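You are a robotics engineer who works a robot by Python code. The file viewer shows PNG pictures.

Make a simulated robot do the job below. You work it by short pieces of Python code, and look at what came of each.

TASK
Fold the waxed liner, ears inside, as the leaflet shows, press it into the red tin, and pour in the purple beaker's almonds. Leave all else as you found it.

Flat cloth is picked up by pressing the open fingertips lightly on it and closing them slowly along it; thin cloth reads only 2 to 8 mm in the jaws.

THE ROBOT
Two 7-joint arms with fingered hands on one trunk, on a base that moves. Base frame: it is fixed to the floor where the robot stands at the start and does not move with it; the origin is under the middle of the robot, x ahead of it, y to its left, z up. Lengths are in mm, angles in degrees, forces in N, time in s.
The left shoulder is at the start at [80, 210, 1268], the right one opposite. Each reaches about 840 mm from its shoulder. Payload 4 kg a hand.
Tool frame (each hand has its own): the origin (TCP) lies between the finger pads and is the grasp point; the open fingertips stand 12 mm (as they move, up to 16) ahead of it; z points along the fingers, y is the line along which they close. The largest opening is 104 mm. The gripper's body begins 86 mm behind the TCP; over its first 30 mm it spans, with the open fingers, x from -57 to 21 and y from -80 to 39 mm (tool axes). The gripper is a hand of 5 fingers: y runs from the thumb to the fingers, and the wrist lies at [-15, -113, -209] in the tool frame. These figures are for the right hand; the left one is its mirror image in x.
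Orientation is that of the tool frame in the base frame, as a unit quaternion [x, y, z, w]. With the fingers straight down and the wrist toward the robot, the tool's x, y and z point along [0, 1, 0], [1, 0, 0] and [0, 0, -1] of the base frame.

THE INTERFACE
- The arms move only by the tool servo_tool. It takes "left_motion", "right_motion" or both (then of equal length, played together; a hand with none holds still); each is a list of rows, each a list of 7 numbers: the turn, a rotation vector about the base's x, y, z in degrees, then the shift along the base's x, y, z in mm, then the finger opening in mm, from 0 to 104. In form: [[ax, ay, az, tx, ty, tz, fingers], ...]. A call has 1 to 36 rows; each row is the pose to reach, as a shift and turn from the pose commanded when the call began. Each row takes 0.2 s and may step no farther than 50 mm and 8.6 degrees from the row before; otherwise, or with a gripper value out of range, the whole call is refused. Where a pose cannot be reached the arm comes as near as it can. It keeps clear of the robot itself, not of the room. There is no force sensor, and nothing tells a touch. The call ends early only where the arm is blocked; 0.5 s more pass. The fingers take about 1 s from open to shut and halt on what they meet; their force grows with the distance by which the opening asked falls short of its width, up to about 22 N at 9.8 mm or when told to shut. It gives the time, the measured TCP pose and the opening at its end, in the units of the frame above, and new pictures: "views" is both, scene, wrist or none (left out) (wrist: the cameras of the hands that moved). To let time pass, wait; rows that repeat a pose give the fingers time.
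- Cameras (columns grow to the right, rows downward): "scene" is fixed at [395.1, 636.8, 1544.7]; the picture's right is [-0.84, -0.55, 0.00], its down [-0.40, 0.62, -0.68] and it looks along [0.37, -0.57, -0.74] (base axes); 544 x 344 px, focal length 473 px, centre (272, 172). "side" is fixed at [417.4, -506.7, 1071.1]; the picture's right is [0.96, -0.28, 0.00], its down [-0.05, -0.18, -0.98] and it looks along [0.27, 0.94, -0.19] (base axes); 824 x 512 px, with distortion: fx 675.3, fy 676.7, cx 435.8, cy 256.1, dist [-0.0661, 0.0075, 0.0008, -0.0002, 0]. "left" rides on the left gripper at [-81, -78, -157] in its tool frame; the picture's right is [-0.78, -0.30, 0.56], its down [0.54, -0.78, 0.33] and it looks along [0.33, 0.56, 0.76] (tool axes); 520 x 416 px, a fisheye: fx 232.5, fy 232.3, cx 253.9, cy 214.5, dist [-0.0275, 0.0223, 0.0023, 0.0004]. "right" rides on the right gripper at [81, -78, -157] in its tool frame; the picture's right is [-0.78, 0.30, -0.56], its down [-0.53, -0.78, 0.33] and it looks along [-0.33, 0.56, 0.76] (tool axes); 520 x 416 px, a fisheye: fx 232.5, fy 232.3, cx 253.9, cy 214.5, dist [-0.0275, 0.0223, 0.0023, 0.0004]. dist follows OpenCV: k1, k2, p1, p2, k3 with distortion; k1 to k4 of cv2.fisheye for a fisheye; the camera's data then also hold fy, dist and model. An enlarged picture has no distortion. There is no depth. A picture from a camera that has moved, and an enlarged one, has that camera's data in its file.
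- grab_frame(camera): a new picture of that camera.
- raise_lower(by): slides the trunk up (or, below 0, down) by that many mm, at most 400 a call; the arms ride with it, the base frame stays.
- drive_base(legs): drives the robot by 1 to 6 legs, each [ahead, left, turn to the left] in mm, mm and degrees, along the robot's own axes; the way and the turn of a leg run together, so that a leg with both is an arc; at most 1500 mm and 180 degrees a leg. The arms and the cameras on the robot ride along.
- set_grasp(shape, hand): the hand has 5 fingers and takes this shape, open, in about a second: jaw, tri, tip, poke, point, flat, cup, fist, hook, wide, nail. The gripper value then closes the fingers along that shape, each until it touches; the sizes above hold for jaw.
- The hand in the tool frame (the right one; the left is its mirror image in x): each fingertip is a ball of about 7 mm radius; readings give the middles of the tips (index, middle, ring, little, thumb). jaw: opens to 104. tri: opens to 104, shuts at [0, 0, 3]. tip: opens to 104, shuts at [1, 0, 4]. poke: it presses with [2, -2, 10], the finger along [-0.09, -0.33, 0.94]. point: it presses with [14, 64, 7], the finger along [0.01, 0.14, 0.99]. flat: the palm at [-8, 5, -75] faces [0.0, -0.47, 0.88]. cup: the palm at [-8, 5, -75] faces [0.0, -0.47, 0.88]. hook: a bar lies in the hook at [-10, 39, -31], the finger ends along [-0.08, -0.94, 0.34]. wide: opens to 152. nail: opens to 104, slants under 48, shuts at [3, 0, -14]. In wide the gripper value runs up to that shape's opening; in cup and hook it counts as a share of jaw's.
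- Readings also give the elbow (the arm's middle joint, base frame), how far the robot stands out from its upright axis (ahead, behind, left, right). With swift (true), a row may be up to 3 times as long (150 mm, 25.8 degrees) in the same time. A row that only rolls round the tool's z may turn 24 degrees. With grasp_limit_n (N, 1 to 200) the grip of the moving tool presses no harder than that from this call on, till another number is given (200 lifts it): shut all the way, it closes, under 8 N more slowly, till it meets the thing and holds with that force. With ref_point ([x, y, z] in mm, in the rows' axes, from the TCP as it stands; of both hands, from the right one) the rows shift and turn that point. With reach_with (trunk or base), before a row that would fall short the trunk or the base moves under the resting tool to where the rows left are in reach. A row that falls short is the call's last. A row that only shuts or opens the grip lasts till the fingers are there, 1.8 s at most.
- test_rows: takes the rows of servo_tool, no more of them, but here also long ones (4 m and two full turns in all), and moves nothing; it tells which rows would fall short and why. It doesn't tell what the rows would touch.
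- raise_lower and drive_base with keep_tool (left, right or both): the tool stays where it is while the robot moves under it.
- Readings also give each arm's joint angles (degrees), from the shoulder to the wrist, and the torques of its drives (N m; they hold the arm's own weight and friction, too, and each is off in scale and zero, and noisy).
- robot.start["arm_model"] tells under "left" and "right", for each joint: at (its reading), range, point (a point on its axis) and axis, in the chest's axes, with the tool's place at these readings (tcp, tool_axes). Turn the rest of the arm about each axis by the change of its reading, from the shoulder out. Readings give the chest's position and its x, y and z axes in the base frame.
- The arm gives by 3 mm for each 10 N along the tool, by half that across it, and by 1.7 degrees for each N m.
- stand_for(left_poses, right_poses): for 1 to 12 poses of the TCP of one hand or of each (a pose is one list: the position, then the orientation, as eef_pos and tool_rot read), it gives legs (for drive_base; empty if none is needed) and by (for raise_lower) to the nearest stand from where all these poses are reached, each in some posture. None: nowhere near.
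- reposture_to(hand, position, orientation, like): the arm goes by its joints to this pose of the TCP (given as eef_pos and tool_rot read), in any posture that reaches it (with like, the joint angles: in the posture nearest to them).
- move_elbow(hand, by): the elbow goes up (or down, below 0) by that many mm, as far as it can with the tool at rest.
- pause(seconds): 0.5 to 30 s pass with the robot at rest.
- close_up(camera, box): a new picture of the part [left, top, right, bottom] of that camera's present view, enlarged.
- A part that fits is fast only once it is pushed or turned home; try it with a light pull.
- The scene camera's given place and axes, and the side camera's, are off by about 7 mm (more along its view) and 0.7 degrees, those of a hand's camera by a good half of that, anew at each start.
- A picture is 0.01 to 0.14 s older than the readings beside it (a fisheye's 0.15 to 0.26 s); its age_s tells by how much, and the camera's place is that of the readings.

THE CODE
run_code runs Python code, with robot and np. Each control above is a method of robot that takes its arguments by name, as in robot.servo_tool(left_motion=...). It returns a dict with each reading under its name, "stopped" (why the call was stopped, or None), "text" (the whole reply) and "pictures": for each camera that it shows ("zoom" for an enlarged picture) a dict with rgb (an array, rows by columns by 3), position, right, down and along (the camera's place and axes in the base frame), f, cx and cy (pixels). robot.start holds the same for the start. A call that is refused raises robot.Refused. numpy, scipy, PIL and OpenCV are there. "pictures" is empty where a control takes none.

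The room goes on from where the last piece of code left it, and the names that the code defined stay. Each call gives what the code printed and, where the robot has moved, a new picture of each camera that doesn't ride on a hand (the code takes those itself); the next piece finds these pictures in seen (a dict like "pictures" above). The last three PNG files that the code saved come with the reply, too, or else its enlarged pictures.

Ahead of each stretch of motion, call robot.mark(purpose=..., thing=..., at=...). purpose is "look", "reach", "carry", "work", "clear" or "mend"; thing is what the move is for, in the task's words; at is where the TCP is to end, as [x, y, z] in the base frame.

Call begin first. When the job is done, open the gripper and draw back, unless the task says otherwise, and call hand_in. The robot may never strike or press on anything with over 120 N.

Request:
begin()

```text
The code runs in /workdir/runs/start0.
time_s: 0.0
left_eef_pos: [362.2, 359.7, 1031.6]
left_tool_rot: [0.707, 0.707, -0.001, 0.001]
left_opening: 103.8
left_shape: jaw
left_fingertips: [[-5.5, 57.8, 2.5], [11.5, 58.6, 4.5], [27.9, 59.7, 0.3], [42.7, 56.9, -18.6], [-0.1, -59.0, 2.5]]
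left_joint angles: [44.4, 20.3, -0.1, 126.3, 27.8, -115.3, -25.1]
left_joint torques: [0.05, 6.77, -0.28, 3.2, 0.4, 0.93, 0.03]
left_elbow: [143.5, 270.7, 981.0]
right_eef_pos: [529.7, -33.2, 1072.7]
right_tool_rot: [0.707, 0.707, -0.001, 0.0]
right_opening: 103.5
right_shape: jaw
right_fingertips: [[6.4, 58.5, 2.9], [-10.7, 58.8, 4.0], [-28.0, 59.2, -0.1], [-43.2, 56.7, -18.2], [-0.1, -59.5, 2.2]]
right_joint angles: [-22.0, 44.1, -5.3, 96.2, -12.7, -106.2, 19.5]
right_joint torques: [-0.13, 11.6, 0.18, 3.99, -0.19, 0.79, -0.04]
right_elbow: [261.1, -137.0, 1038.2]
trunk travel left (down, up): [-643.0, 197.0]
robot x, y, heading: [1.3, 2.3, 0.2]
stands out: [606.0, 270.0, 422.0, 293.0]
chest position: [3.1, 2.3, 1268.2]
chest axes: [[1.0, 0.0, -0.0022], [0.0, 1.0, -0.0009], [0.0022, 0.0009, 1.0]]
at 0 s; pictures: scene, side
```

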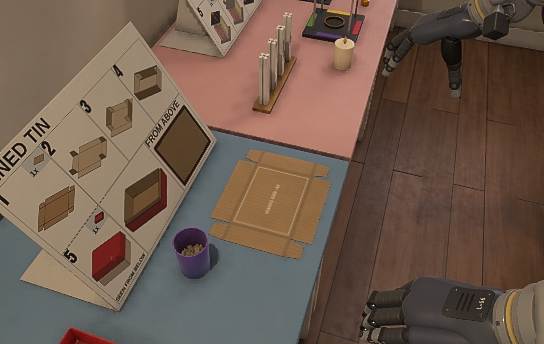

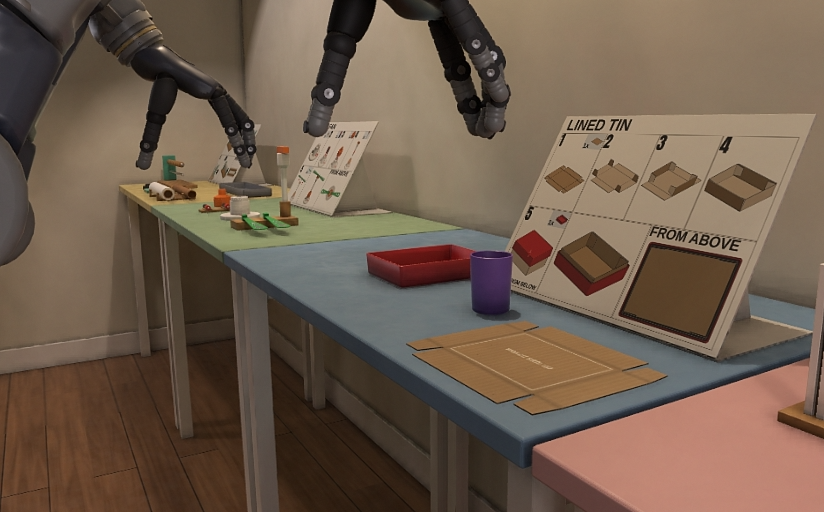

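```python
from PIL import Image
import cv2, json
print(robot.start.keys())
print(json.dumps(robot.start['arm_model'],default=lambda o:o.tolist()))
def save(p,name):
    Image.fromarray(np.array(p['rgb']).astype(np.uint8)).save(name)
z1=robot.close_up(camera='side',box=[500,100,824,370])
print(z1.keys()); p=z1['pictures']['zoom']; print({k:(v if k!='rgb' else v.shape) for k,v in p.items()})
save(p,'z1.png')
z2=robot.close_up(camera='scene',box=[0,20,230,320]); save(z2['pictures']['zoom'],'z2.png')
z3=robot.close_up(camera='scene',box=[160,130,360,300]); save(z3['pictures']['zoom'],'z3.png')
```

```text
dict_keys(['stopped', 'text', 'time_s', 'left_eef_pos', 'left_tool_rot', 'left_opening', 'left_shape', 'left_fingertips', 'left_joint angles', 'left_joint torques', 'left_elbow', 'right_eef_pos', 'right_tool_rot', 'right_opening', 'right_shape', 'right_fingertips', 'right_joint angles', 'right_joint torques', 'right_elbow', 'trunk travel left (down, up)', 'robot x, y, heading', 'stands out', 'chest position', 'chest axes', 'pictures', 'arm_model'])
{"left": {"at": [44.38, 20.29, -0.13, 126.27, 27.78, -115.32, -25.15], "range": [[-107.0, 107.0], [-66.0, 124.0], [-147.0, 147.0], [2.0, 147.0], [-164.0, 164.0], [-115.0, 115.0], [-172.0, 172.0]], "point": [[77.0, 208.8, 70.5], [77.2, 208.9, 0.5], [99.7, 230.8, -83.9], [138.7, 268.8, -287.7], [164.5, 293.9, -196.5], [244.8, 372.2, -26.0], [287.1, 372.2, -81.8]], "axis": [[-0.0022, -0.0009, 1.0], [0.6994, -0.7147, 0.0009], [-0.2499, -0.2434, 0.9372], [0.6979, -0.7162, 0.0001], [-0.3933, -0.3834, -0.8356], [0.3385, -0.9054, 0.2561], [-0.6045, -0.0007, 0.7966]], "slides": [false, false, false, false, false, false, false], "tcp": [358.9, 357.3, -234.9], "tool_axes": [[0.0, 1.0, 0.0009], [1.0, 0.0, 0.0034], [0.0034, 0.0009, -1.0]]},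 "right": {"at": [-21.96, 44.14, -5.26, 96.24, -12.7, -106.16, 19.52], "range": [[-107.0, 107.0], [-66.0, 124.0], [-147.0, 147.0], [2.0, 147.0], [-164.0, 164.0], [-115.0, 115.0], [-172.0, 172.0]], "point": [[77.0, -211.2, 70.1], [77.2, -211.1, 0.1], [135.5, -187.6, -64.4], [258.9, -139.8, -228.6], [297.7, -115.0, -142.1], [410.5, -49.4, 14.8], [452.8, -49.5, -41.0]], "axis": [[0.0022, 0.0009, -1.0], [0.374, -0.9274, 0.0], [0.6475, 0.2611, -0.716], [0.4333, -0.899, 0.064], [0.5529, 0.3212, 0.7689], [0.2662, -0.9425, 0.2023], [0.6045, -0.0003, -0.7966]], "slides": [false, false, false, false, false, false, false], "tcp": [524.7, -34.5, -194.1], "tool_axes": [[0.0001, 1.0, -0.0003], [1.0, -0.0001, 0.0034], [0.0034, -0.0003, -1.0]]}}
dict_keys(['stopped', 'text', '1.85 times; it has an f, cx and cy of its own', 'pictures'])
{'position': array([ 417.4, -506.7, 1071.1]), 'right': array([ 0.961 , -0.2767,  0.    ]), 'down': array([-0.0518, -0.1799, -0.9823]), 'along': array([ 0.2718,  0.944 , -0.1872]), 'f': 1248.5, 'cx': -16.0, 'cy': 296.0, 'age_s': 0.021, 'rgb': (511, 824, 3)}
at 0 s; pictures: z1.png, z2.png, z3.png
```

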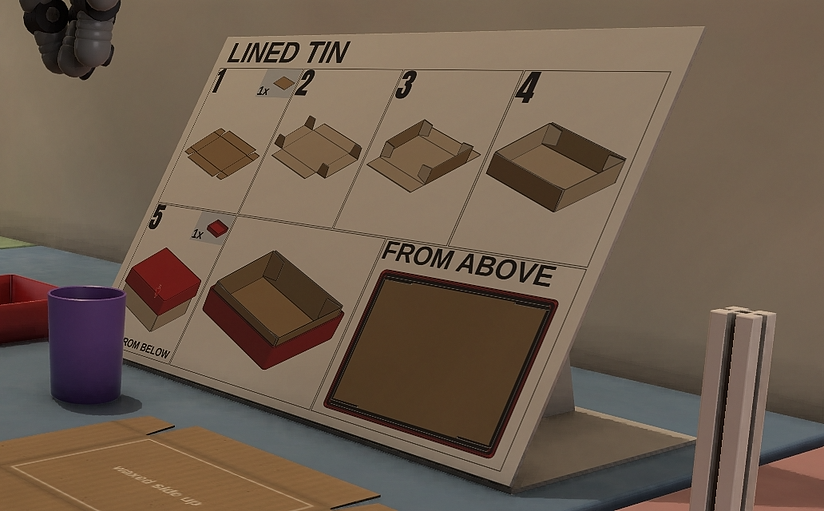

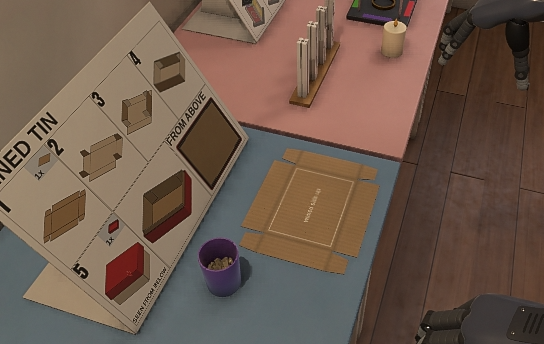

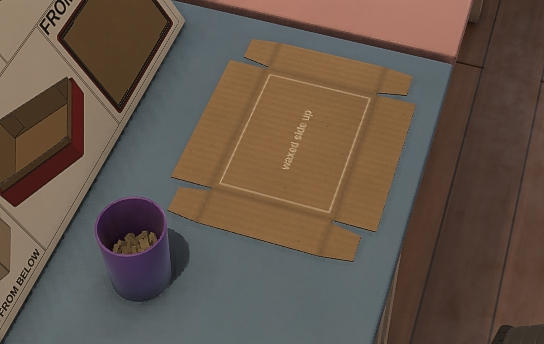

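```python
def zoom(cam,box,name=None):
    r=robot.close_up(camera=cam,box=box); p=r['pictures']['zoom']
    if name: save(p,name)
    return p
a=zoom('side',[535,135,675,222],'z1.png')
b=zoom('side',[650,140,790,227],'z2.png')
c=zoom('side',[495,200,655,300],'z3.png')
```

```text
at 0 s; pictures: z1.png, z2.png, z3.png
```

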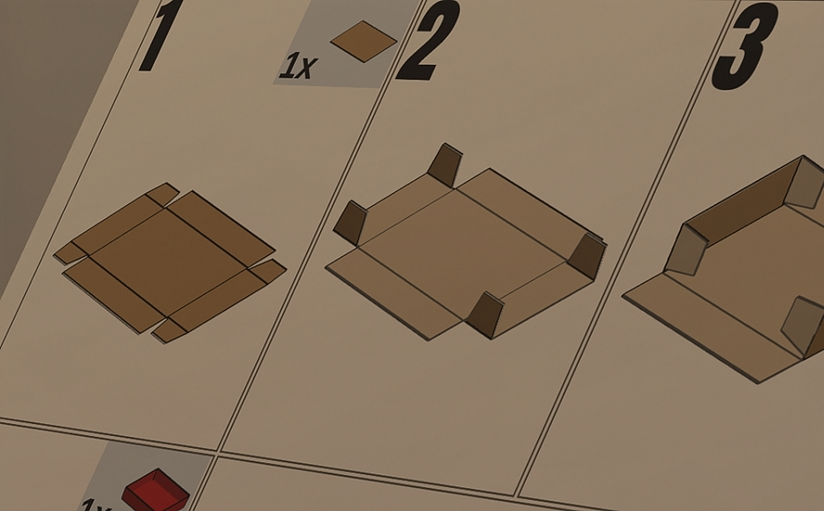

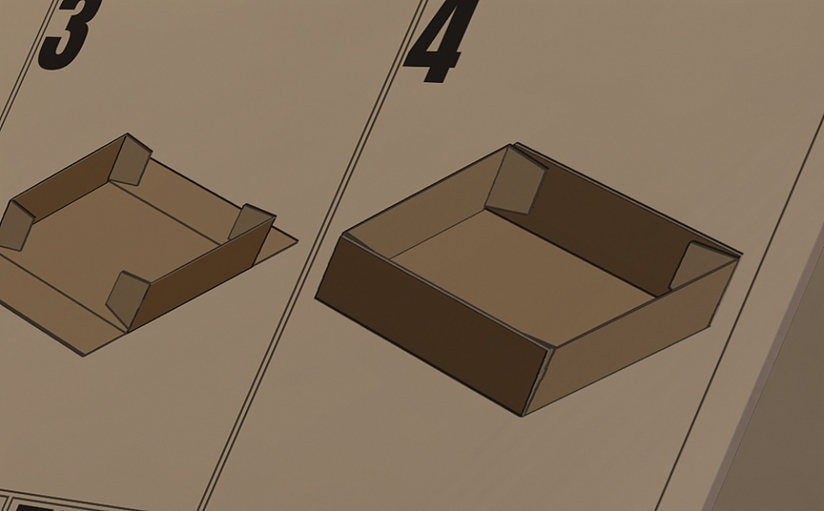

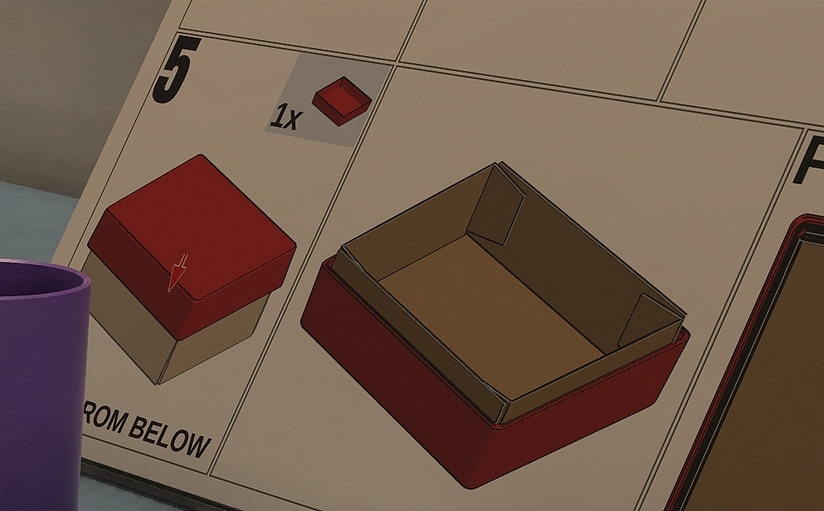

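```python
La=zoom('side',[395,290,675,440],'z1.png')
Ta=zoom('side',[355,225,525,325],'z2.png')
c=zoom('side',[600,225,780,350],'z3.png')
```

```text
at 0 s; pictures: z1.png, z2.png, z3.png
```

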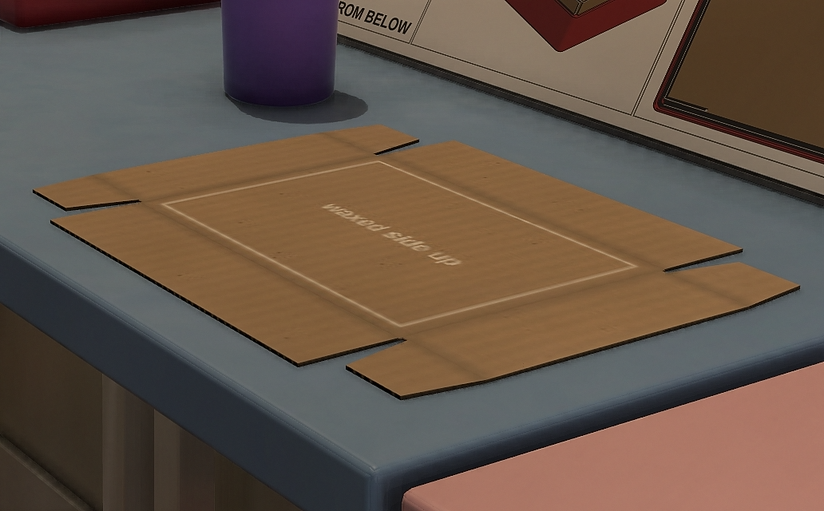

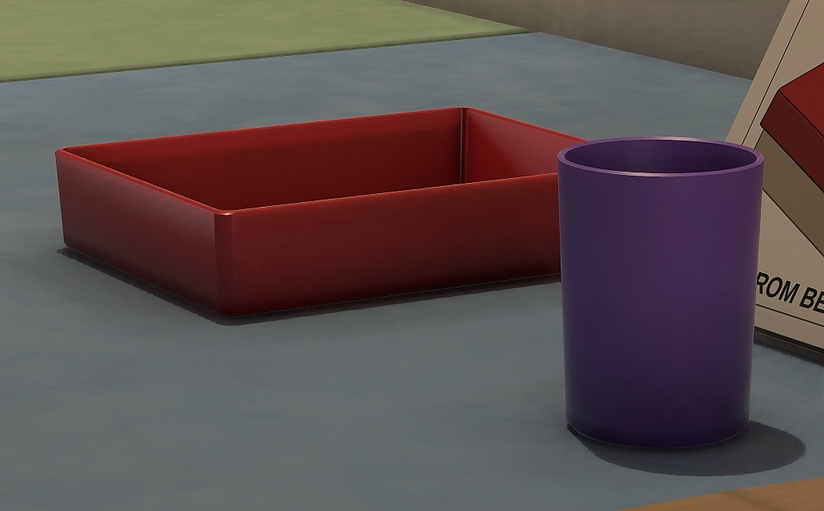

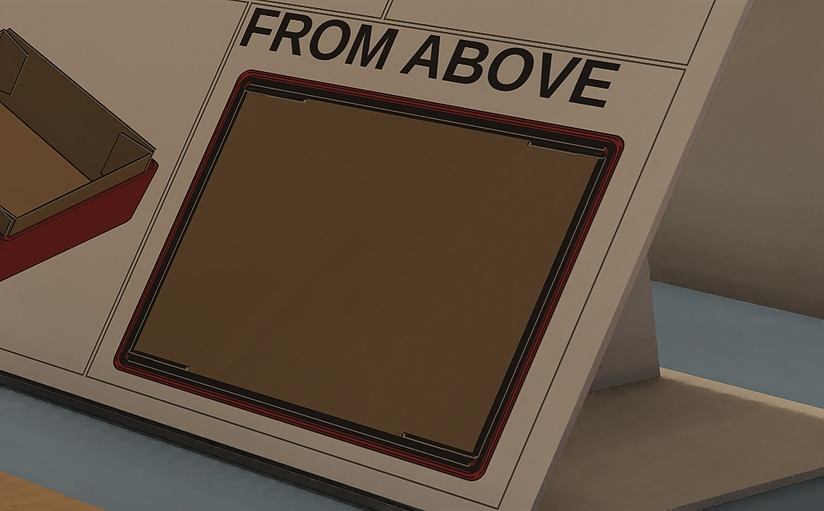

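```python
pl=robot.grab_frame(camera='left')['pictures']['left']; save(pl,'z1.png')
pr=robot.grab_frame(camera='right')['pictures']['right']; save(pr,'z2.png')
print({k:(v if k!='rgb' else v.shape) for k,v in pr.items()})
Lb=zoom('scene',[200,140,340,270])
Image.fromarray(Lb['rgb']).resize((1088,688),Image.LANCZOS).save('z3.png')
print({k:(v if k!='rgb' else v.shape) for k,v in Lb.items()})
```

```text
{'position': array([ 451.2,   49.1, 1229.3]), 'right': array([ 0.2965, -0.7749,  0.5583]), 'down': array([-0.7769, -0.5357, -0.3309]), 'along': array([ 0.5555, -0.3356, -0.7608]), 'f': 232.5, 'cx': 253.9, 'cy': 214.5, 'fy': 232.3, 'dist': array([-0.0275,  0.0223,  0.0023,  0.0004]), 'model': 'fisheye', 'age_s': 0.24, 'rgb': (416, 520, 3)}
{'position': array([ 395.1,  636.8, 1544.7]), 'right': array([-0.8377, -0.5461,  0.    ]), 'down': array([-0.4023,  0.6171, -0.6762]), 'along': array([ 0.3693, -0.5665, -0.7367]), 'f': 1250.5, 'cx': 277.3, 'cy': 84.7, 'age_s': 0.016, 'rgb': (344, 544, 3)}
at 0 s; pictures: z1.png, z2.png, z3.png
```

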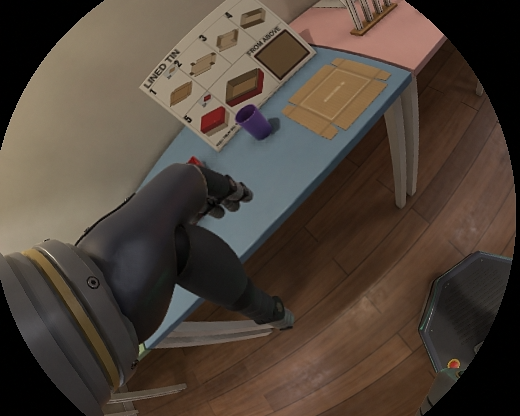

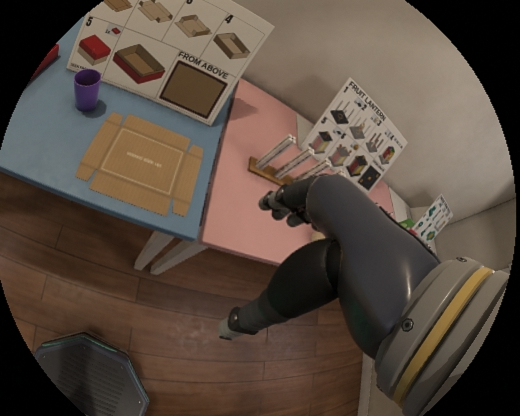

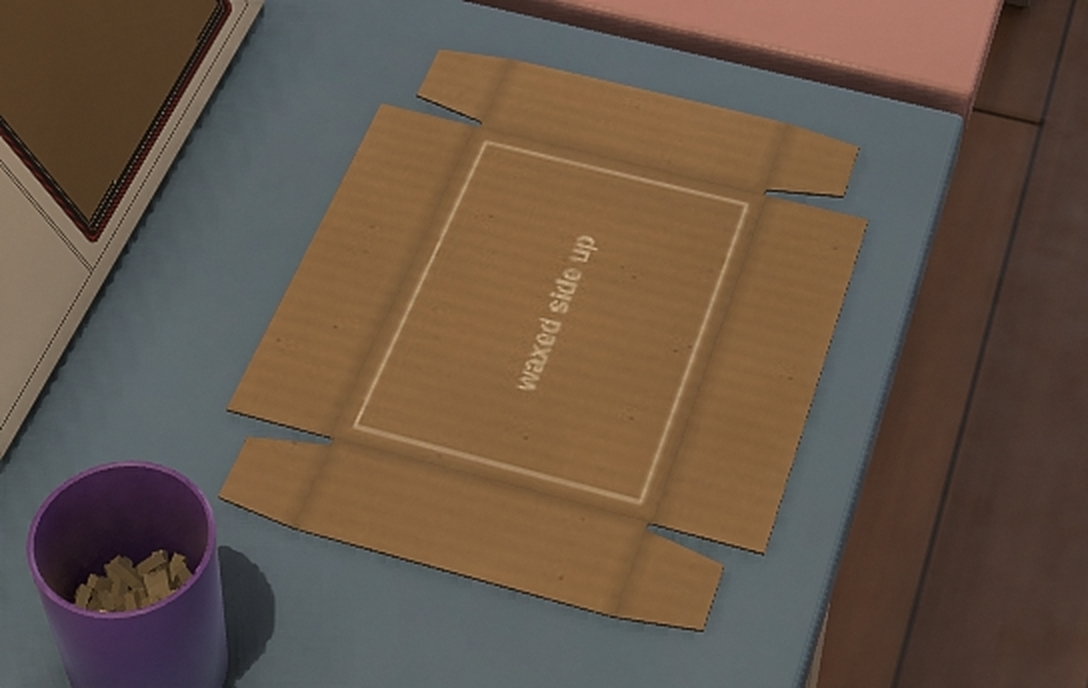

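```python
def ray(p,u,v):
    if p.get('model')=='fisheye':
        K=np.array([[p['f'],0,p['cx']],[0,p['fy'],p['cy']],[0,0,1.]])
        x,y=cv2.fisheye.undistortPoints(np.array([[[u,v]]],float),K,np.array(p['dist'],float))[0,0]
    elif 'dist' in p:
        K=np.array([[p['f'],0,p['cx']],[0,p['fy'],p['cy']],[0,0,1.]])
        x,y=cv2.undistortPoints(np.array([[[u,v]]],float),K,np.array(p['dist'],float))[0,0]
    else:
        x,y=(u-p['cx'])/p['f'],(v-p['cy'])/p['f']
    d=np.array(p['right'])*x+np.array(p['down'])*y+np.array(p['along'])
    return np.array(p['position'],float),d/np.linalg.norm(d)
def tri(*obs):
    A=np.zeros((3,3));b=np.zeros(3);rs=[]
    for p,u,v in obs:
        o,d=ray(p,u,v);M=np.eye(3)-np.outer(d,d);A+=M;b+=M@o;rs.append((o,M))
    X=np.linalg.solve(A,b)
    return X,[float(np.linalg.norm(M@(X-o))) for o,M in rs]
def onz(p,u,v,z):
    o,d=ray(p,u,v);return o+d*(z-o[2])/d[2]
np.set_printoptions(precision=1,suppress=True,linewidth=160)
P={'nw+':((51,221),(764,553)),'nw-':((299,363),(868,221)),'fw+':((452,141),(227,408)),'fw-':((742,250),(381,104)),
'r+n':((163,205),(642,502)),'r+f':((381,162),(355,426)),'r-f':((637,266),(486,142)),'r-n':((400,326),(746,205)),
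'e+no':((33,190),(703,630)),'e+ni':((66,208),(723,566)),'e+fo':((382,124),(219,495)),'e+fi':((418,140),(247,438)),
'e-ni':((346,367),(844,196)),'e-no':((401,397),(859,147)),'e-fi':((754,263),(417,95)),'e-fo':((799,287),(439,50))}
for k,(a,b) in P.items():
    X,e=tri((La,*a),(Lb,b[0]/2-.25,b[1]/2-.25)); print(k,X,np.round(e,1))
Lc=zoom('right',[65,100,225,228]); Image.fromarray(Lc['rgb']).resize((1040,832),Image.LANCZOS).save('z1.png')
Ld=zoom('left',[270,45,410,157]); Image.fromarray(Ld['rgb']).resize((1040,832),Image.LANCZOS).save('z2.png')
```

```text
nw+ [595.4 193.6 823.2] [3.7 3.7]
nw- [637.7  40.4 823.1] [3.7 3.7]
fw+ [788.2 246.2 824.2] [3.1 3.1]
fw- [831.5  92.3 823.4] [2.9 2.9]
r+n [641.7 198.8 823.7] [3.4 3.4]
r+f [745.8 226.9 823.8] [2.5 2.5]
r-f [784.5  86.7 823.8] [2.8 2.8]
r-n [680.9  59.4 823.5] [3.7 3.7]
e+no [597.3 231.4 823.5] [3.6 3.6]
e+ni [604.5 206.  823.6] [3.6 3.6]
e+fo [767.9 277.2 824.4] [2.2 2.2]
e+fi [774.6 252.3 823.8] [2.7 2.7]
e-ni [651.4  34.2 822.9] [3.9 3.9]
e-no [658.8   8.4 823. ] [4.1 4.1]
e-fi [825.2  78.2 822.7] [0.8 0.8]
e-fo [829.6  54.5 823.2] [3.1 3.1]
at 0 s; pictures: z1.png, z2.png
```

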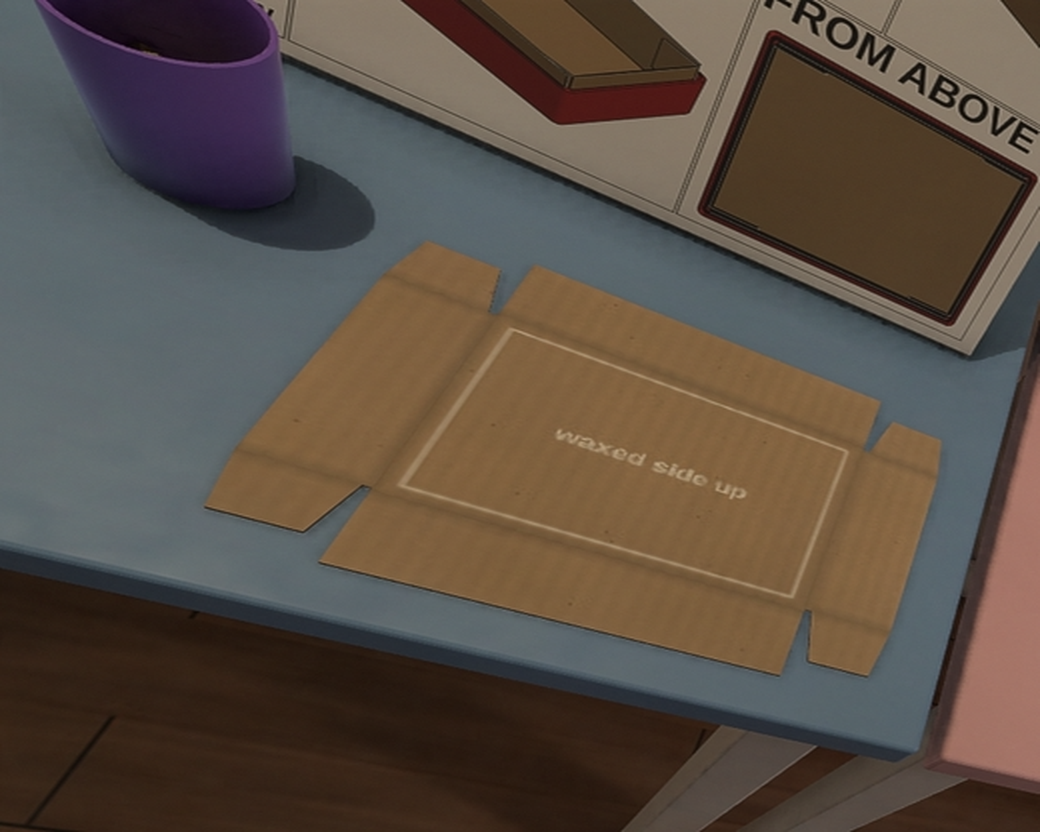

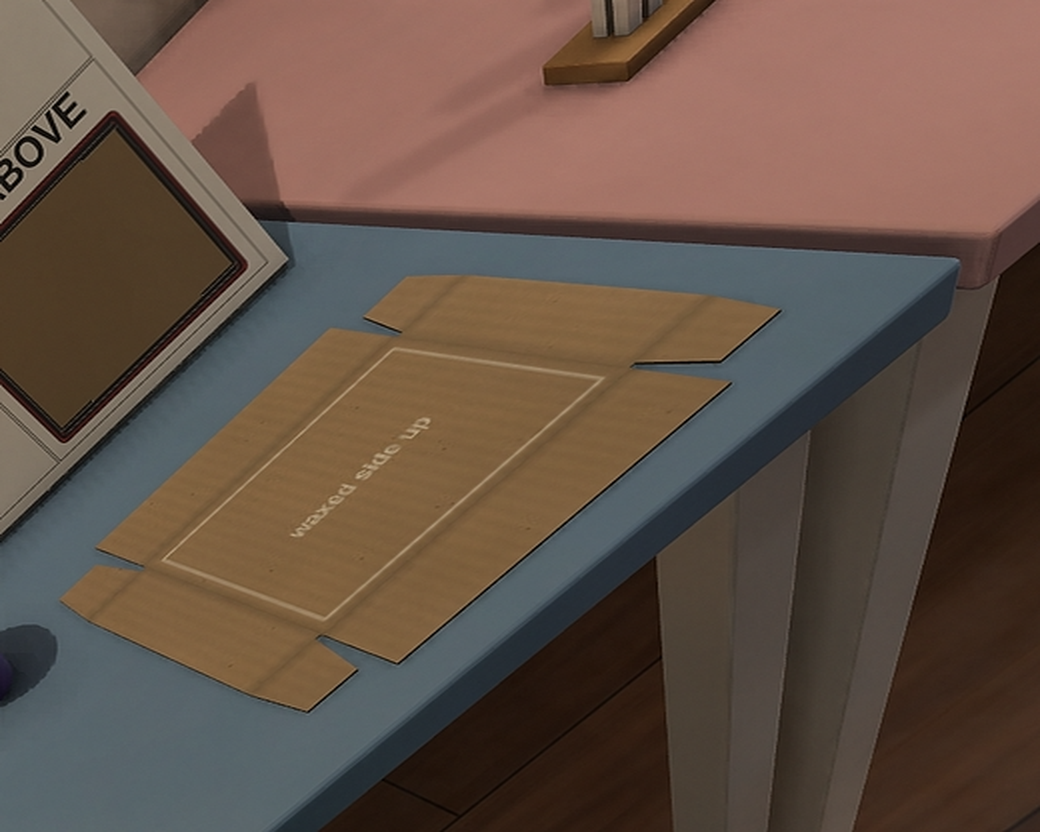

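```python
Pc={'nw+':(319,563),'nw-':(781,674),'fw+':(537,265),'fw-':(880,401),'r+n':(401,486),'r+f':(511,329),'r-f':(847,452),'r-n':(794,597),'e+no':(205,507),'e+ni':(304,531),'e+fo':(427,241),'e+fi':(501,268),'e-ni':(810,661),'e-no':(867,675),'e-fi':(892,423),'e-fo':(941,440)}
Pd={'nw+':(398,662),'nw-':(731,382),'fw+':(96,548),'fw-':(329,328),'r+n':(327,618),'r+f':(164,560),'r-f':(391,349),'r-n':(603,378),'e+no':(307,711),'e+ni':(357,670),'e+fo':(60,600),'e+fi':(96,565),'e-ni':(721,360),'e-no':(781,310),'e-fi':(363,318),'e-fo':(405,277)}
h=lambda b:(b[0]/2-.25,b[1]/2-.25)
X0={}
for k,(a,b) in P.items():
    X,e=tri((La,*a),(Lb,*h(b)),(Lc,*h(Pc[k])),(Ld,*h(Pd[k]))); X0[k]=X
    X2,e2=tri((Lc,*h(Pc[k])),(Ld,*h(Pd[k])))
    print(k,X,np.round(e,1),X2,np.round(e2,1))
from scipy.optimize import least_squares
from scipy.spatial.transform import Rotation as R
keys=[k for k in P if k!='e-fi']
cams=[La,Lb,Lc,Ld]; obs=[[P[k][0] for k in keys],[h(P[k][1]) for k in keys],[h(Pc[k]) for k in keys],[h(Pd[k]) for k in keys]]
def adj(p,d):
    q=dict(p); Rm=R.from_rotvec(np.radians(d[3:6])).as_matrix()
    q['position']=np.array(p['position'])+d[:3]
    for n in('right','down','along'): q[n]=Rm@np.array(p[n])
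    return q
def proj(p,X):
    X=np.atleast_2d(X)-p['position']; c=np.stack([X@p['right'],X@p['down'],X@p['along']],1)
    if p.get('model')=='fisheye':
        r=np.hypot(c[:,0],c[:,1]); th=np.arctan2(r,c[:,2]); k=p['dist']
        td=th*(1+k[0]*th**2+k[1]*th**4+k[2]*th**6+k[3]*th**8)
        return np.stack([p['f']*td*c[:,0]/r+p['cx'],p['fy']*td*c[:,1]/r+p['cy']],1)
    if 'dist' in p:
        K=np.array([[p['f'],0,p['cx']],[0,p['fy'],p['cy']],[0,0,1.]])
        return cv2.projectPoints(c,np.zeros(3),np.zeros(3),K,np.array(p['dist'],float))[0][:,0]
    return np.stack([p['f']*c[:,0]/c[:,2]+p['cx'],p['f']*c[:,1]/c[:,2]+p['cy']],1)
sig=[(5,.45),(5,.45),(2.5,.25),(2.5,.25)]
def res(x):
    r=[];z=x[24];XY=x[25:].reshape(-1,2);X=np.c_[XY,np.full(len(XY),z)]
    for i,c in enumerate(cams):
        d=x[6*i:6*i+6]
        r+=list(((proj(adj(c,d),X)-np.array(obs[i]))/0.7).ravel())
        r+=list(d[:3]/sig[i][0])+list(d[3:]/sig[i][1])
    return np.array(r)
x0=np.r_[np.zeros(24),823,np.array([X0[k][:2] for k in keys]).ravel()]
s=least_squares(res,x0); x=s.x; print(s.cost, x[24]); print(np.round(x[:24].reshape(4,6),2).tolist())
XB={k:np.r_[x[25+2*i:27+2*i],x[24]] for i,k in enumerate(keys)}
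C=np.mean([XB[k] for k in('nw+','nw-','fw+','fw-')],0)
u=XB['fw+']+XB['fw-']-XB['nw+']-XB['nw-'];u/=np.linalg.norm(u);v=np.array([-u[1],u[0],0])
print(C,np.degrees(np.arctan2(u[1],u[0])))
for k in keys: print(k,np.round([(XB[k]-C)@u,(XB[k]-C)@v],1))
DS={'side':x[0:6],'scene':x[6:12]}
```

```text
nw+ [603.4 187.5 850.3] [28.6 20.4 25.1 37.8] [583.9 177.6 913.5] [9.1 9.1]
nw- [647.   47.9 844.8] [27.3 12.9 42.7 25.6] [627.6  59.3 898.6] [25.2 25.2]
fw+ [786.5 233.2 848. ] [22.1 21.5 13.9 40. ] [731.6 214.1 914.2] [0.1 0.1]
fw- [832.2  92.9 843.4] [21.3 11.3 27.6 25.2] [782.7  98.2 899.6] [13.5 13.5]
r+n [647.2 191.7 850.2] [27.  20.2 23.  37.5] [619.9 180.9 913.7] [7.7 7.7]
r+f [745.8 216.4 848.3] [22.9 20.6 16.8 38.7] [698.5 200.9 914.1] [2.5 2.5]
r-f [786.9  88.4 844.4] [22.2 11.8 29.4 24.9] [745.4  94.3 899.4] [15. 15.]
r-n [687.8  64.1 845.2] [25.9 12.4 38.  25.5] [662.3  72.9 899.3] [21.7 21.7]
e+no [604.7 221.2 851.5] [28.4 23.3 20.9 41.8] [583.  205.1 917.5] [5.2 5.2]
e+ni [611.9 198.4 850.5] [28.1 21.1 23.5 38.5] [590.9 186.6 913.8] [7.9 7.9]
e+fo [765.8 261.7 849.2] [21.8 24.2 13.7 44. ] [709.1 236.5 919.5] [2.3 2.3]
e+fi [773.2 238.9 848.4] [22.5 22.4 14.2 41.2] [719.3 218.6 916. ] [0.3 0.3]
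e-ni [660.3  41.9 844.3] [27.2 12.4 42.8 25.1] [639.2  54.1 898.1] [25.3 25.3]
e-no [667.9  18.3 843.4] [27.  11.8 46.1 24.9] [644.9  34.4 897.7] [28.4 28.4]
e-fi [826.   80.8 841.9] [19.5 11.8 29.2 24.3] [776.   88.6 898.3] [15. 15.]
e-fo [831.5  57.9 842.5] [21.6 10.1 32.2 23.1] [784.2  68.2 897.1] [17.6 17.6]
2725.7677563068505 899.9131793419639
[[46.17, 49.49, 76.36, -1.43, 0.34, 0.27], [-1.79, -70.32, -9.96, 0.74, -3.17, 1.71], [-18.13, -47.81, 1.49, 5.97, -3.64, -1.39], [7.04, 53.01, -18.09, -8.17, -2.46, 1.33]]
[730.8 140.4 899.9] 13.9142507591765
nw+ [-95.8  70.8]
nw- [-87.3 -70.8]
fw+ [86.3 70.9]
fw- [ 96.8 -70.9]
r+n [-53.4  64.4]
r+f [44.8 64.4]
r-f [ 53.9 -64.8]
r-n [-45.  -64.7]
e+no [-87.  102.6]
e+ni [-85.3  79.2]
e+fo [ 74.1 102.6]
e+fi [75.3 79.3]
e-ni [-76.3 -79.5]
e-no [ -74.9 -103.6]
e-fo [  87.9 -103.4]
at 0 s; pictures: none, as the robot has not moved
```

```python
for p in (Lc,Ld,pl): print({k:(np.round(v,3).tolist() if k not in('rgb','model') else getattr(v,'shape',v)) for k,v in p.items()})
XX=np.array([tri((La,*a),(Lb,*h(b)))[0] for a,b in P.values()])
print(proj(pr,XX)[:4],proj(pl,XX)[:4]); print(proj(Lc,XX)[:4],proj(Ld,XX)[:4])
```

```text
{'position': [451.2, 49.1, 1229.3], 'right': [0.296, -0.775, 0.558], 'down': [-0.777, -0.536, -0.331], 'along': [0.556, -0.336, -0.761], 'f': 480.5, 'cx': 580.0, 'cy': 417.5, 'age_s': 0.24, 'rgb': (520, 520, 3)}
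{'position': [285.6, 277.8, 1187.7], 'right': [-0.296, -0.777, -0.556], 'down': [-0.777, 0.534, -0.332], 'along': [0.555, 0.334, -0.762], 'f': 535.8, 'cx': -38.1, 'cy': 631.0, 'age_s': 0.167, 'rgb': (520, 520, 3)}
{'position': [285.6, 277.8, 1187.7], 'right': [-0.296, -0.777, -0.556], 'down': [-0.777, 0.534, -0.332], 'along': [0.555, 0.334, -0.762], 'f': 232.5, 'cx': 253.9, 'cy': 214.5, 'fy': 232.3, 'dist': [-0.028, 0.022, 0.002, 0.0], 'model': 'fisheye', 'age_s': 0.167, 'rgb': (416, 520, 3)}
[[ 89.8 184. ]
 [166.4 211.4]
 [129.5 110.6]
 [190.8 135.6]] [[341.8 132.6]
 [383.6  86.6]
 [284.2 103.2]
 [322.1  66.5]]
[[162.5 339.9]
 [389.5 410.7]
 [267.8 156.3]
 [439.9 242.3]] [[186.3 421.7]
 [346.9 251.1]
 [ 38.6 349.2]
 [153.3 215.3]]
at 0 s; pictures: none, as the robot has not moved
```

```python
h2=lambda b:((b[0]+.5)/2-.5,(b[1]+.5)*520/832-.5)
obs=[[P[k][0] for k in keys],[h(P[k][1]) for k in keys],[h2(Pc[k]) for k in keys],[h2(Pd[k]) for k in keys]]
s=least_squares(res,x0); x=s.x; print(s.cost, x[24]); print(np.round(x[:24].reshape(4,6),2).tolist())
XB={k:np.r_[x[25+2*i:27+2*i],x[24]] for i,k in enumerate(keys)}
C=np.mean([XB[k] for k in('nw+','nw-','fw+','fw-')],0)
u=XB['fw+']+XB['fw-']-XB['nw+']-XB['nw-'];u/=np.linalg.norm(u);v=np.array([-u[1],u[0],0])
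print(C,np.degrees(np.arctan2(u[1],u[0])))
for k in keys: print(k,np.round([(XB[k]-C)@u,(XB[k]-C)@v],1))
DS={'side':x[0:6],'scene':x[6:12]}
Z=x[24]
A=lambda p,c:adj(p,DS[c])
def L(X): X=np.array(X)-C; return np.array([X@u,X@v,X[2]])
def ortho(p,name,xr,yr,z,s=3,grid=20):
    # top view in liner frame: up = +u, left = +v
    us=np.arange(xr[1],xr[0],-1/s); vs=np.arange(yr[1],yr[0],-1/s)
    U,V=np.meshgrid(us,vs,indexing='ij'); X=C+U[...,None]*u+V[...,None]*v; X[...,2]=z
    q=proj(p,X.reshape(-1,3)).reshape(*U.shape,2).astype(np.float32)
    im=cv2.remap(np.ascontiguousarray(p['rgb']),q[...,0],q[...,1],cv2.INTER_CUBIC)
    for a in range(int(np.ceil(xr[0]/grid))*grid,xr[1],grid):
        y=int((xr[1]-a)*s); cv2.line(im,(0,y),(12,y),(255,255,0),1); cv2.putText(im,str(a),(14,y+4),0,.4,(255,255,0),1)
    for b in range(int(np.ceil(yr[0]/grid))*grid,yr[1],grid):
        xx=int((yr[1]-b)*s); cv2.line(im,(xx,0),(xx,12),(255,255,0),1); cv2.putText(im,str(b),(xx-12,24),0,.4,(255,255,0),1)
    Image.fromarray(im).save(name); return im
ortho(A(Lb,'scene'),'z1.png',(-150,130),(-170,140),Z,s=3.5)
S0=robot.grab_frame(camera='side')['pictures']['side']; SC0=robot.grab_frame(camera='scene')['pictures']['scene']
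ortho(A(SC0,'scene'),'z2.png',(-200,420),(-250,650),Z,s=1.2,grid=50)
ortho(A(S0,'side'),'z3.png',(-200,420),(-250,650),Z,s=1.2,grid=50)
```

```text
27.473372296716636 825.4786872248636
[[1.33, -0.35, 2.44, -0.08, 0.18, 0.17], [-3.36, -5.36, 1.79, 0.02, 0.35, -0.26], [1.46, -0.54, -0.33, -0.06, -0.09, -0.09], [-0.95, 1.97, -0.73, 0.14, 0.16, 0.0]]
[705.6 136.4 825.5] 14.999808468619712
nw+ [-99.7  79.5]
nw- [-98.9 -79.5]
fw+ [98.7 79.5]
fw- [ 99.9 -79.5]
r+n [-53.7  72.3]
r+f [53.3 72.3]
r-f [ 53.9 -72.6]
r-n [-52.9 -72.6]
e+no [-87.9 115.4]
e+ni [-87.6  89. ]
e+fo [ 87.7 115.1]
e+fi [87.4 89. ]
e-ni [-87.6 -89. ]
e-no [ -87.3 -115.5]
e-fo [  88.  -115.4]
at 0 s; pictures: z1.png, z2.png, z3.png
```

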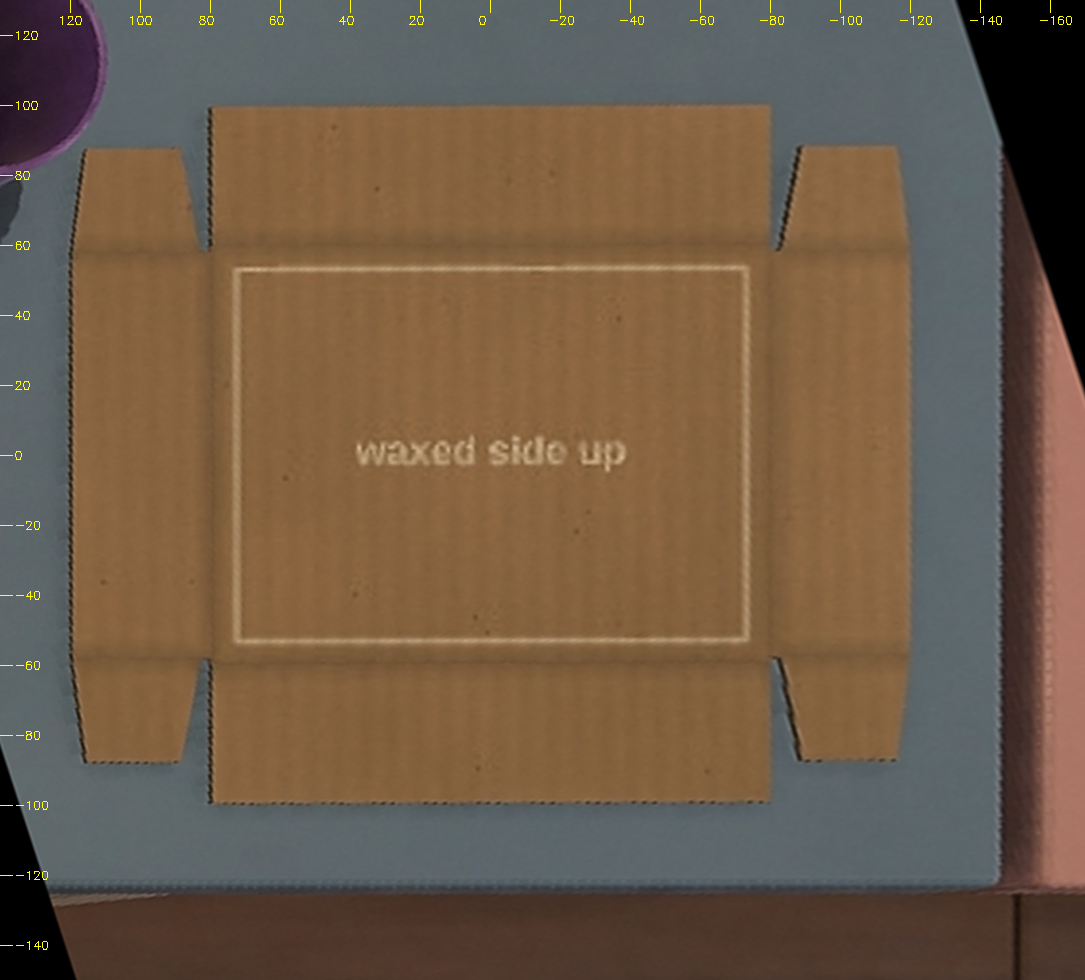

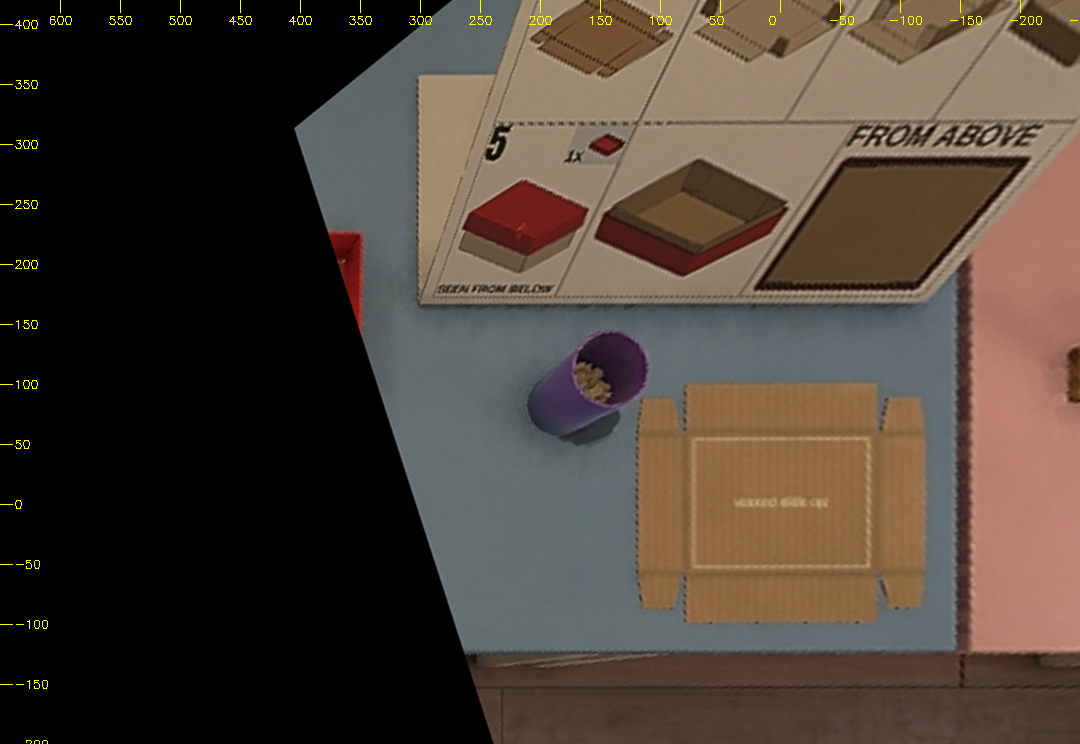

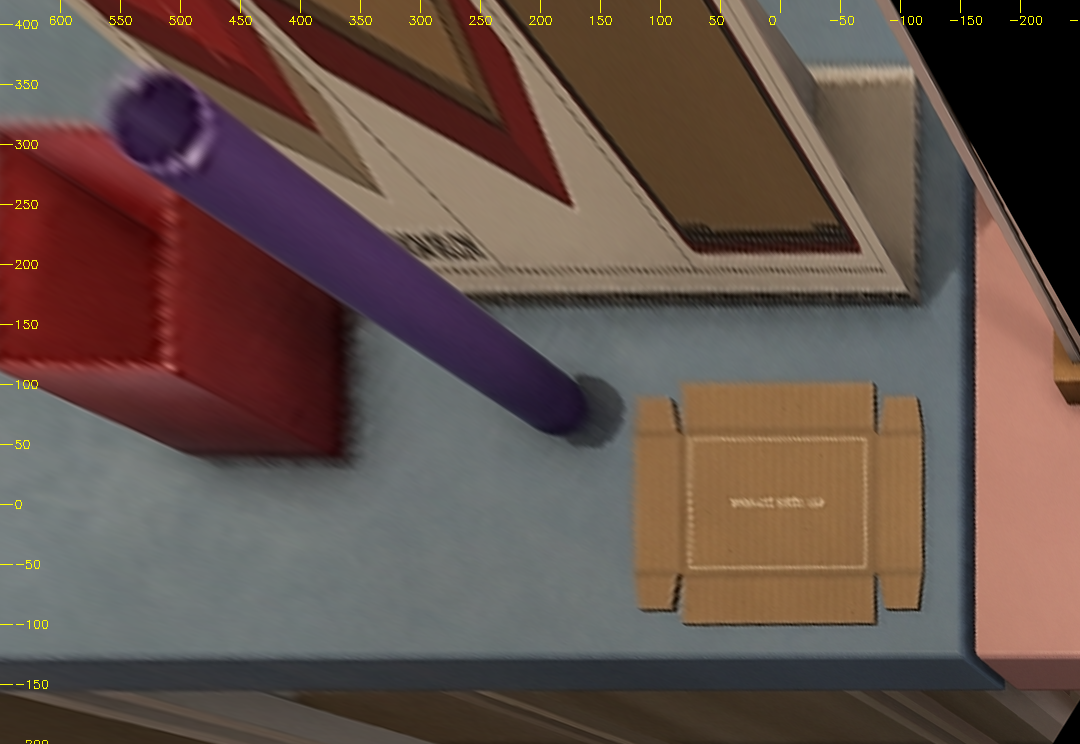

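```python
e1=zoom('side',[480,360,617,445],'z1.png')
e2=zoom('side',[355,230,492,315],'z2.png')
e3=zoom('scene',[45,290,135,344]); Image.fromarray(e3['rgb']).resize((1088,688),Image.LANCZOS).save('z3.png')
print(e1['f'],e2['f'],e3['f'],e3['rgb'].shape)
```

```text
3994.6 4056.4 2856.4 (344, 544, 3)
at 0 s; pictures: z1.png, z2.png, z3.png
```

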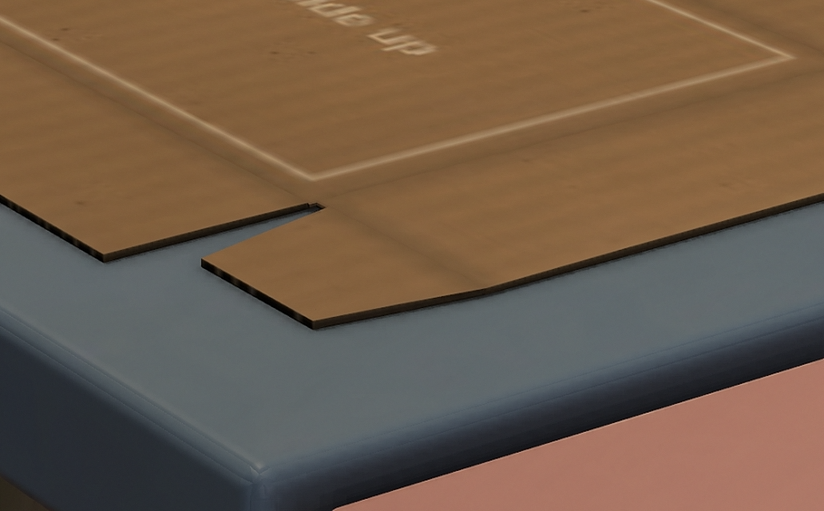

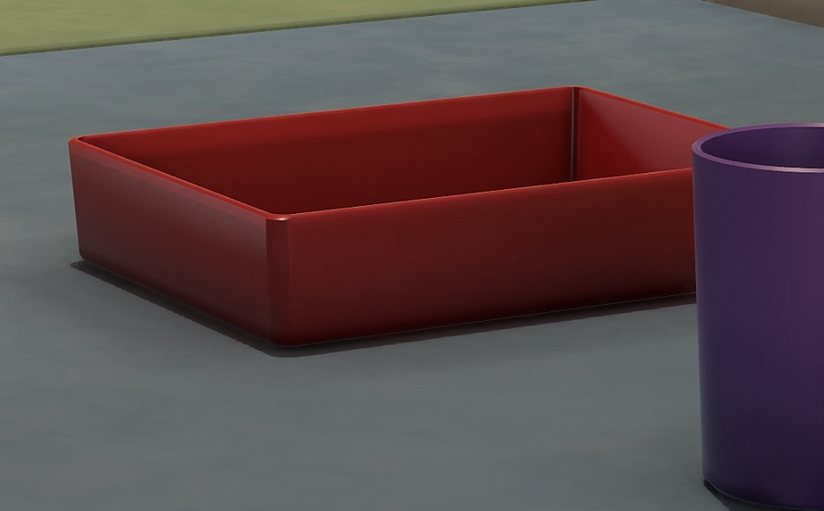

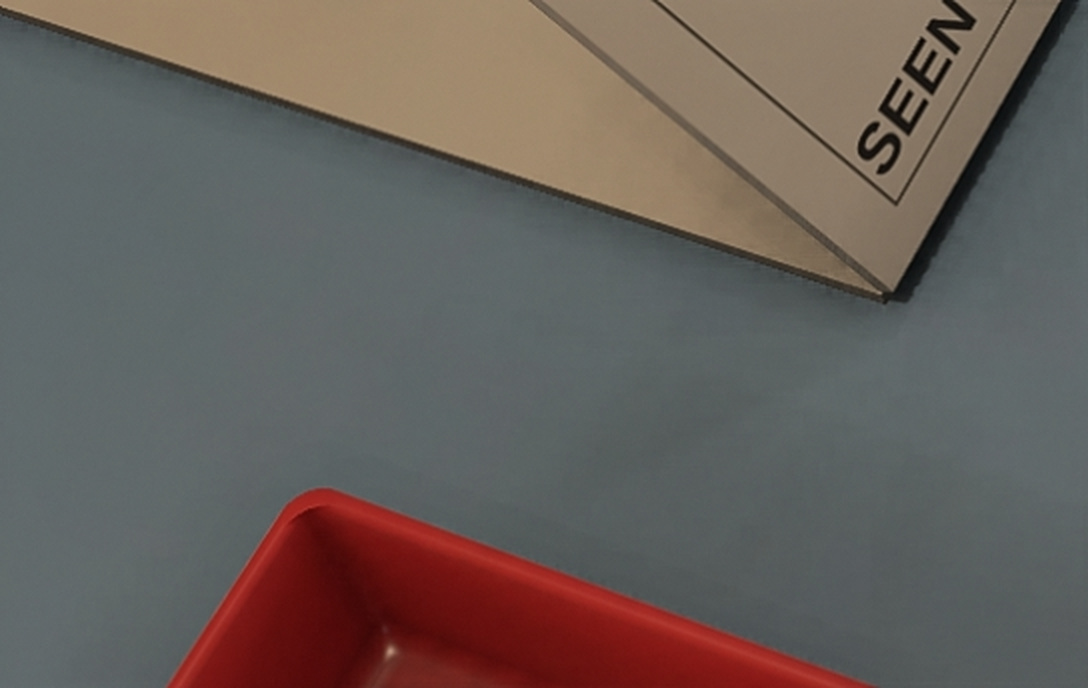

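```python
ZT=Z-1.5
p2=A(e2,'side')
b=onz(p2,283,346,ZT); print('bottom near',L(b), 'bottom left',L(onz(p2,80,260,ZT)))
for hh in (28,30,32,34):
    print(hh,[L(onz(p2,*q,ZT+hh)) for q in((277,220),(70,139),(580,86))], L(onz(A(e3,'scene'),*h((316,488)),ZT+hh)))
pT=A(Ta,'side'); pB=A(Lb,'scene')
X,e=tri((pT,661,157),(pB,*h((122,539)))); print('beaker rim c',L(X),e, 'dia',(764-558)/Ta['f']*((X-pT['position'])@pT['along']))
print('beaker bottom',L(onz(pT,658,425,ZT)),(750-567)/Ta['f']*((X-pT['position'])@pT['along']))
# leaflet top corners
pz=A(z1['pictures']['zoom'],'side'); 
print(L(tri((pz,704,27),(A(SC0,'scene'),130,21))[0]), L(tri((pz,511,491),(A(SC0,'scene'),216,141))[0]))
def W(a,b,z): 
    X=C+a*u+b*v; return np.array([X[0],X[1],z])
print(W(-125,0,0),W(-125,430,0),W(125,430,0))
```

```text
bottom near [ 40.9 367.3  -1.5] bottom left [ 40.7 490.8  -1.5]
28 [array([ 52.7, 392.1,  26.5]), array([ 55.6, 527.8,  26.5]), array([232.3, 525.4,  26.5])] [208.8 356.6  26.5]
30 [array([ 48.2, 383.6,  28.5]), array([ 51.1, 518.1,  28.5]), array([226.2, 515.8,  28.5])] [207.7 357.2  28.5]
32 [array([ 43.7, 375.1,  30.5]), array([ 46.6, 508.4,  30.5]), array([220.1, 506.1,  30.5])] [206.6 357.8  30.5]
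34 [array([ 39.2, 366.6,  32.5]), array([ 42.1, 498.7,  32.5]), array([214. , 496.4,  32.5])] [205.5 358.4  32.5]
beaker rim c [ 82.  185.9  76.2] [0.5685937600254735, 0.5685937600253679] dia 57.71066389286291
beaker bottom [ 83.3 186.6  -1.5] 51.26724025433939
[ 314.5 -115.2  263.5] [ 167.3 -115.6    1.1]
[584.9 104.1   0. ] [473.6 519.4   0. ] [715.  584.2   0. ]
at 0 s; pictures: none, as the robot has not moved
```

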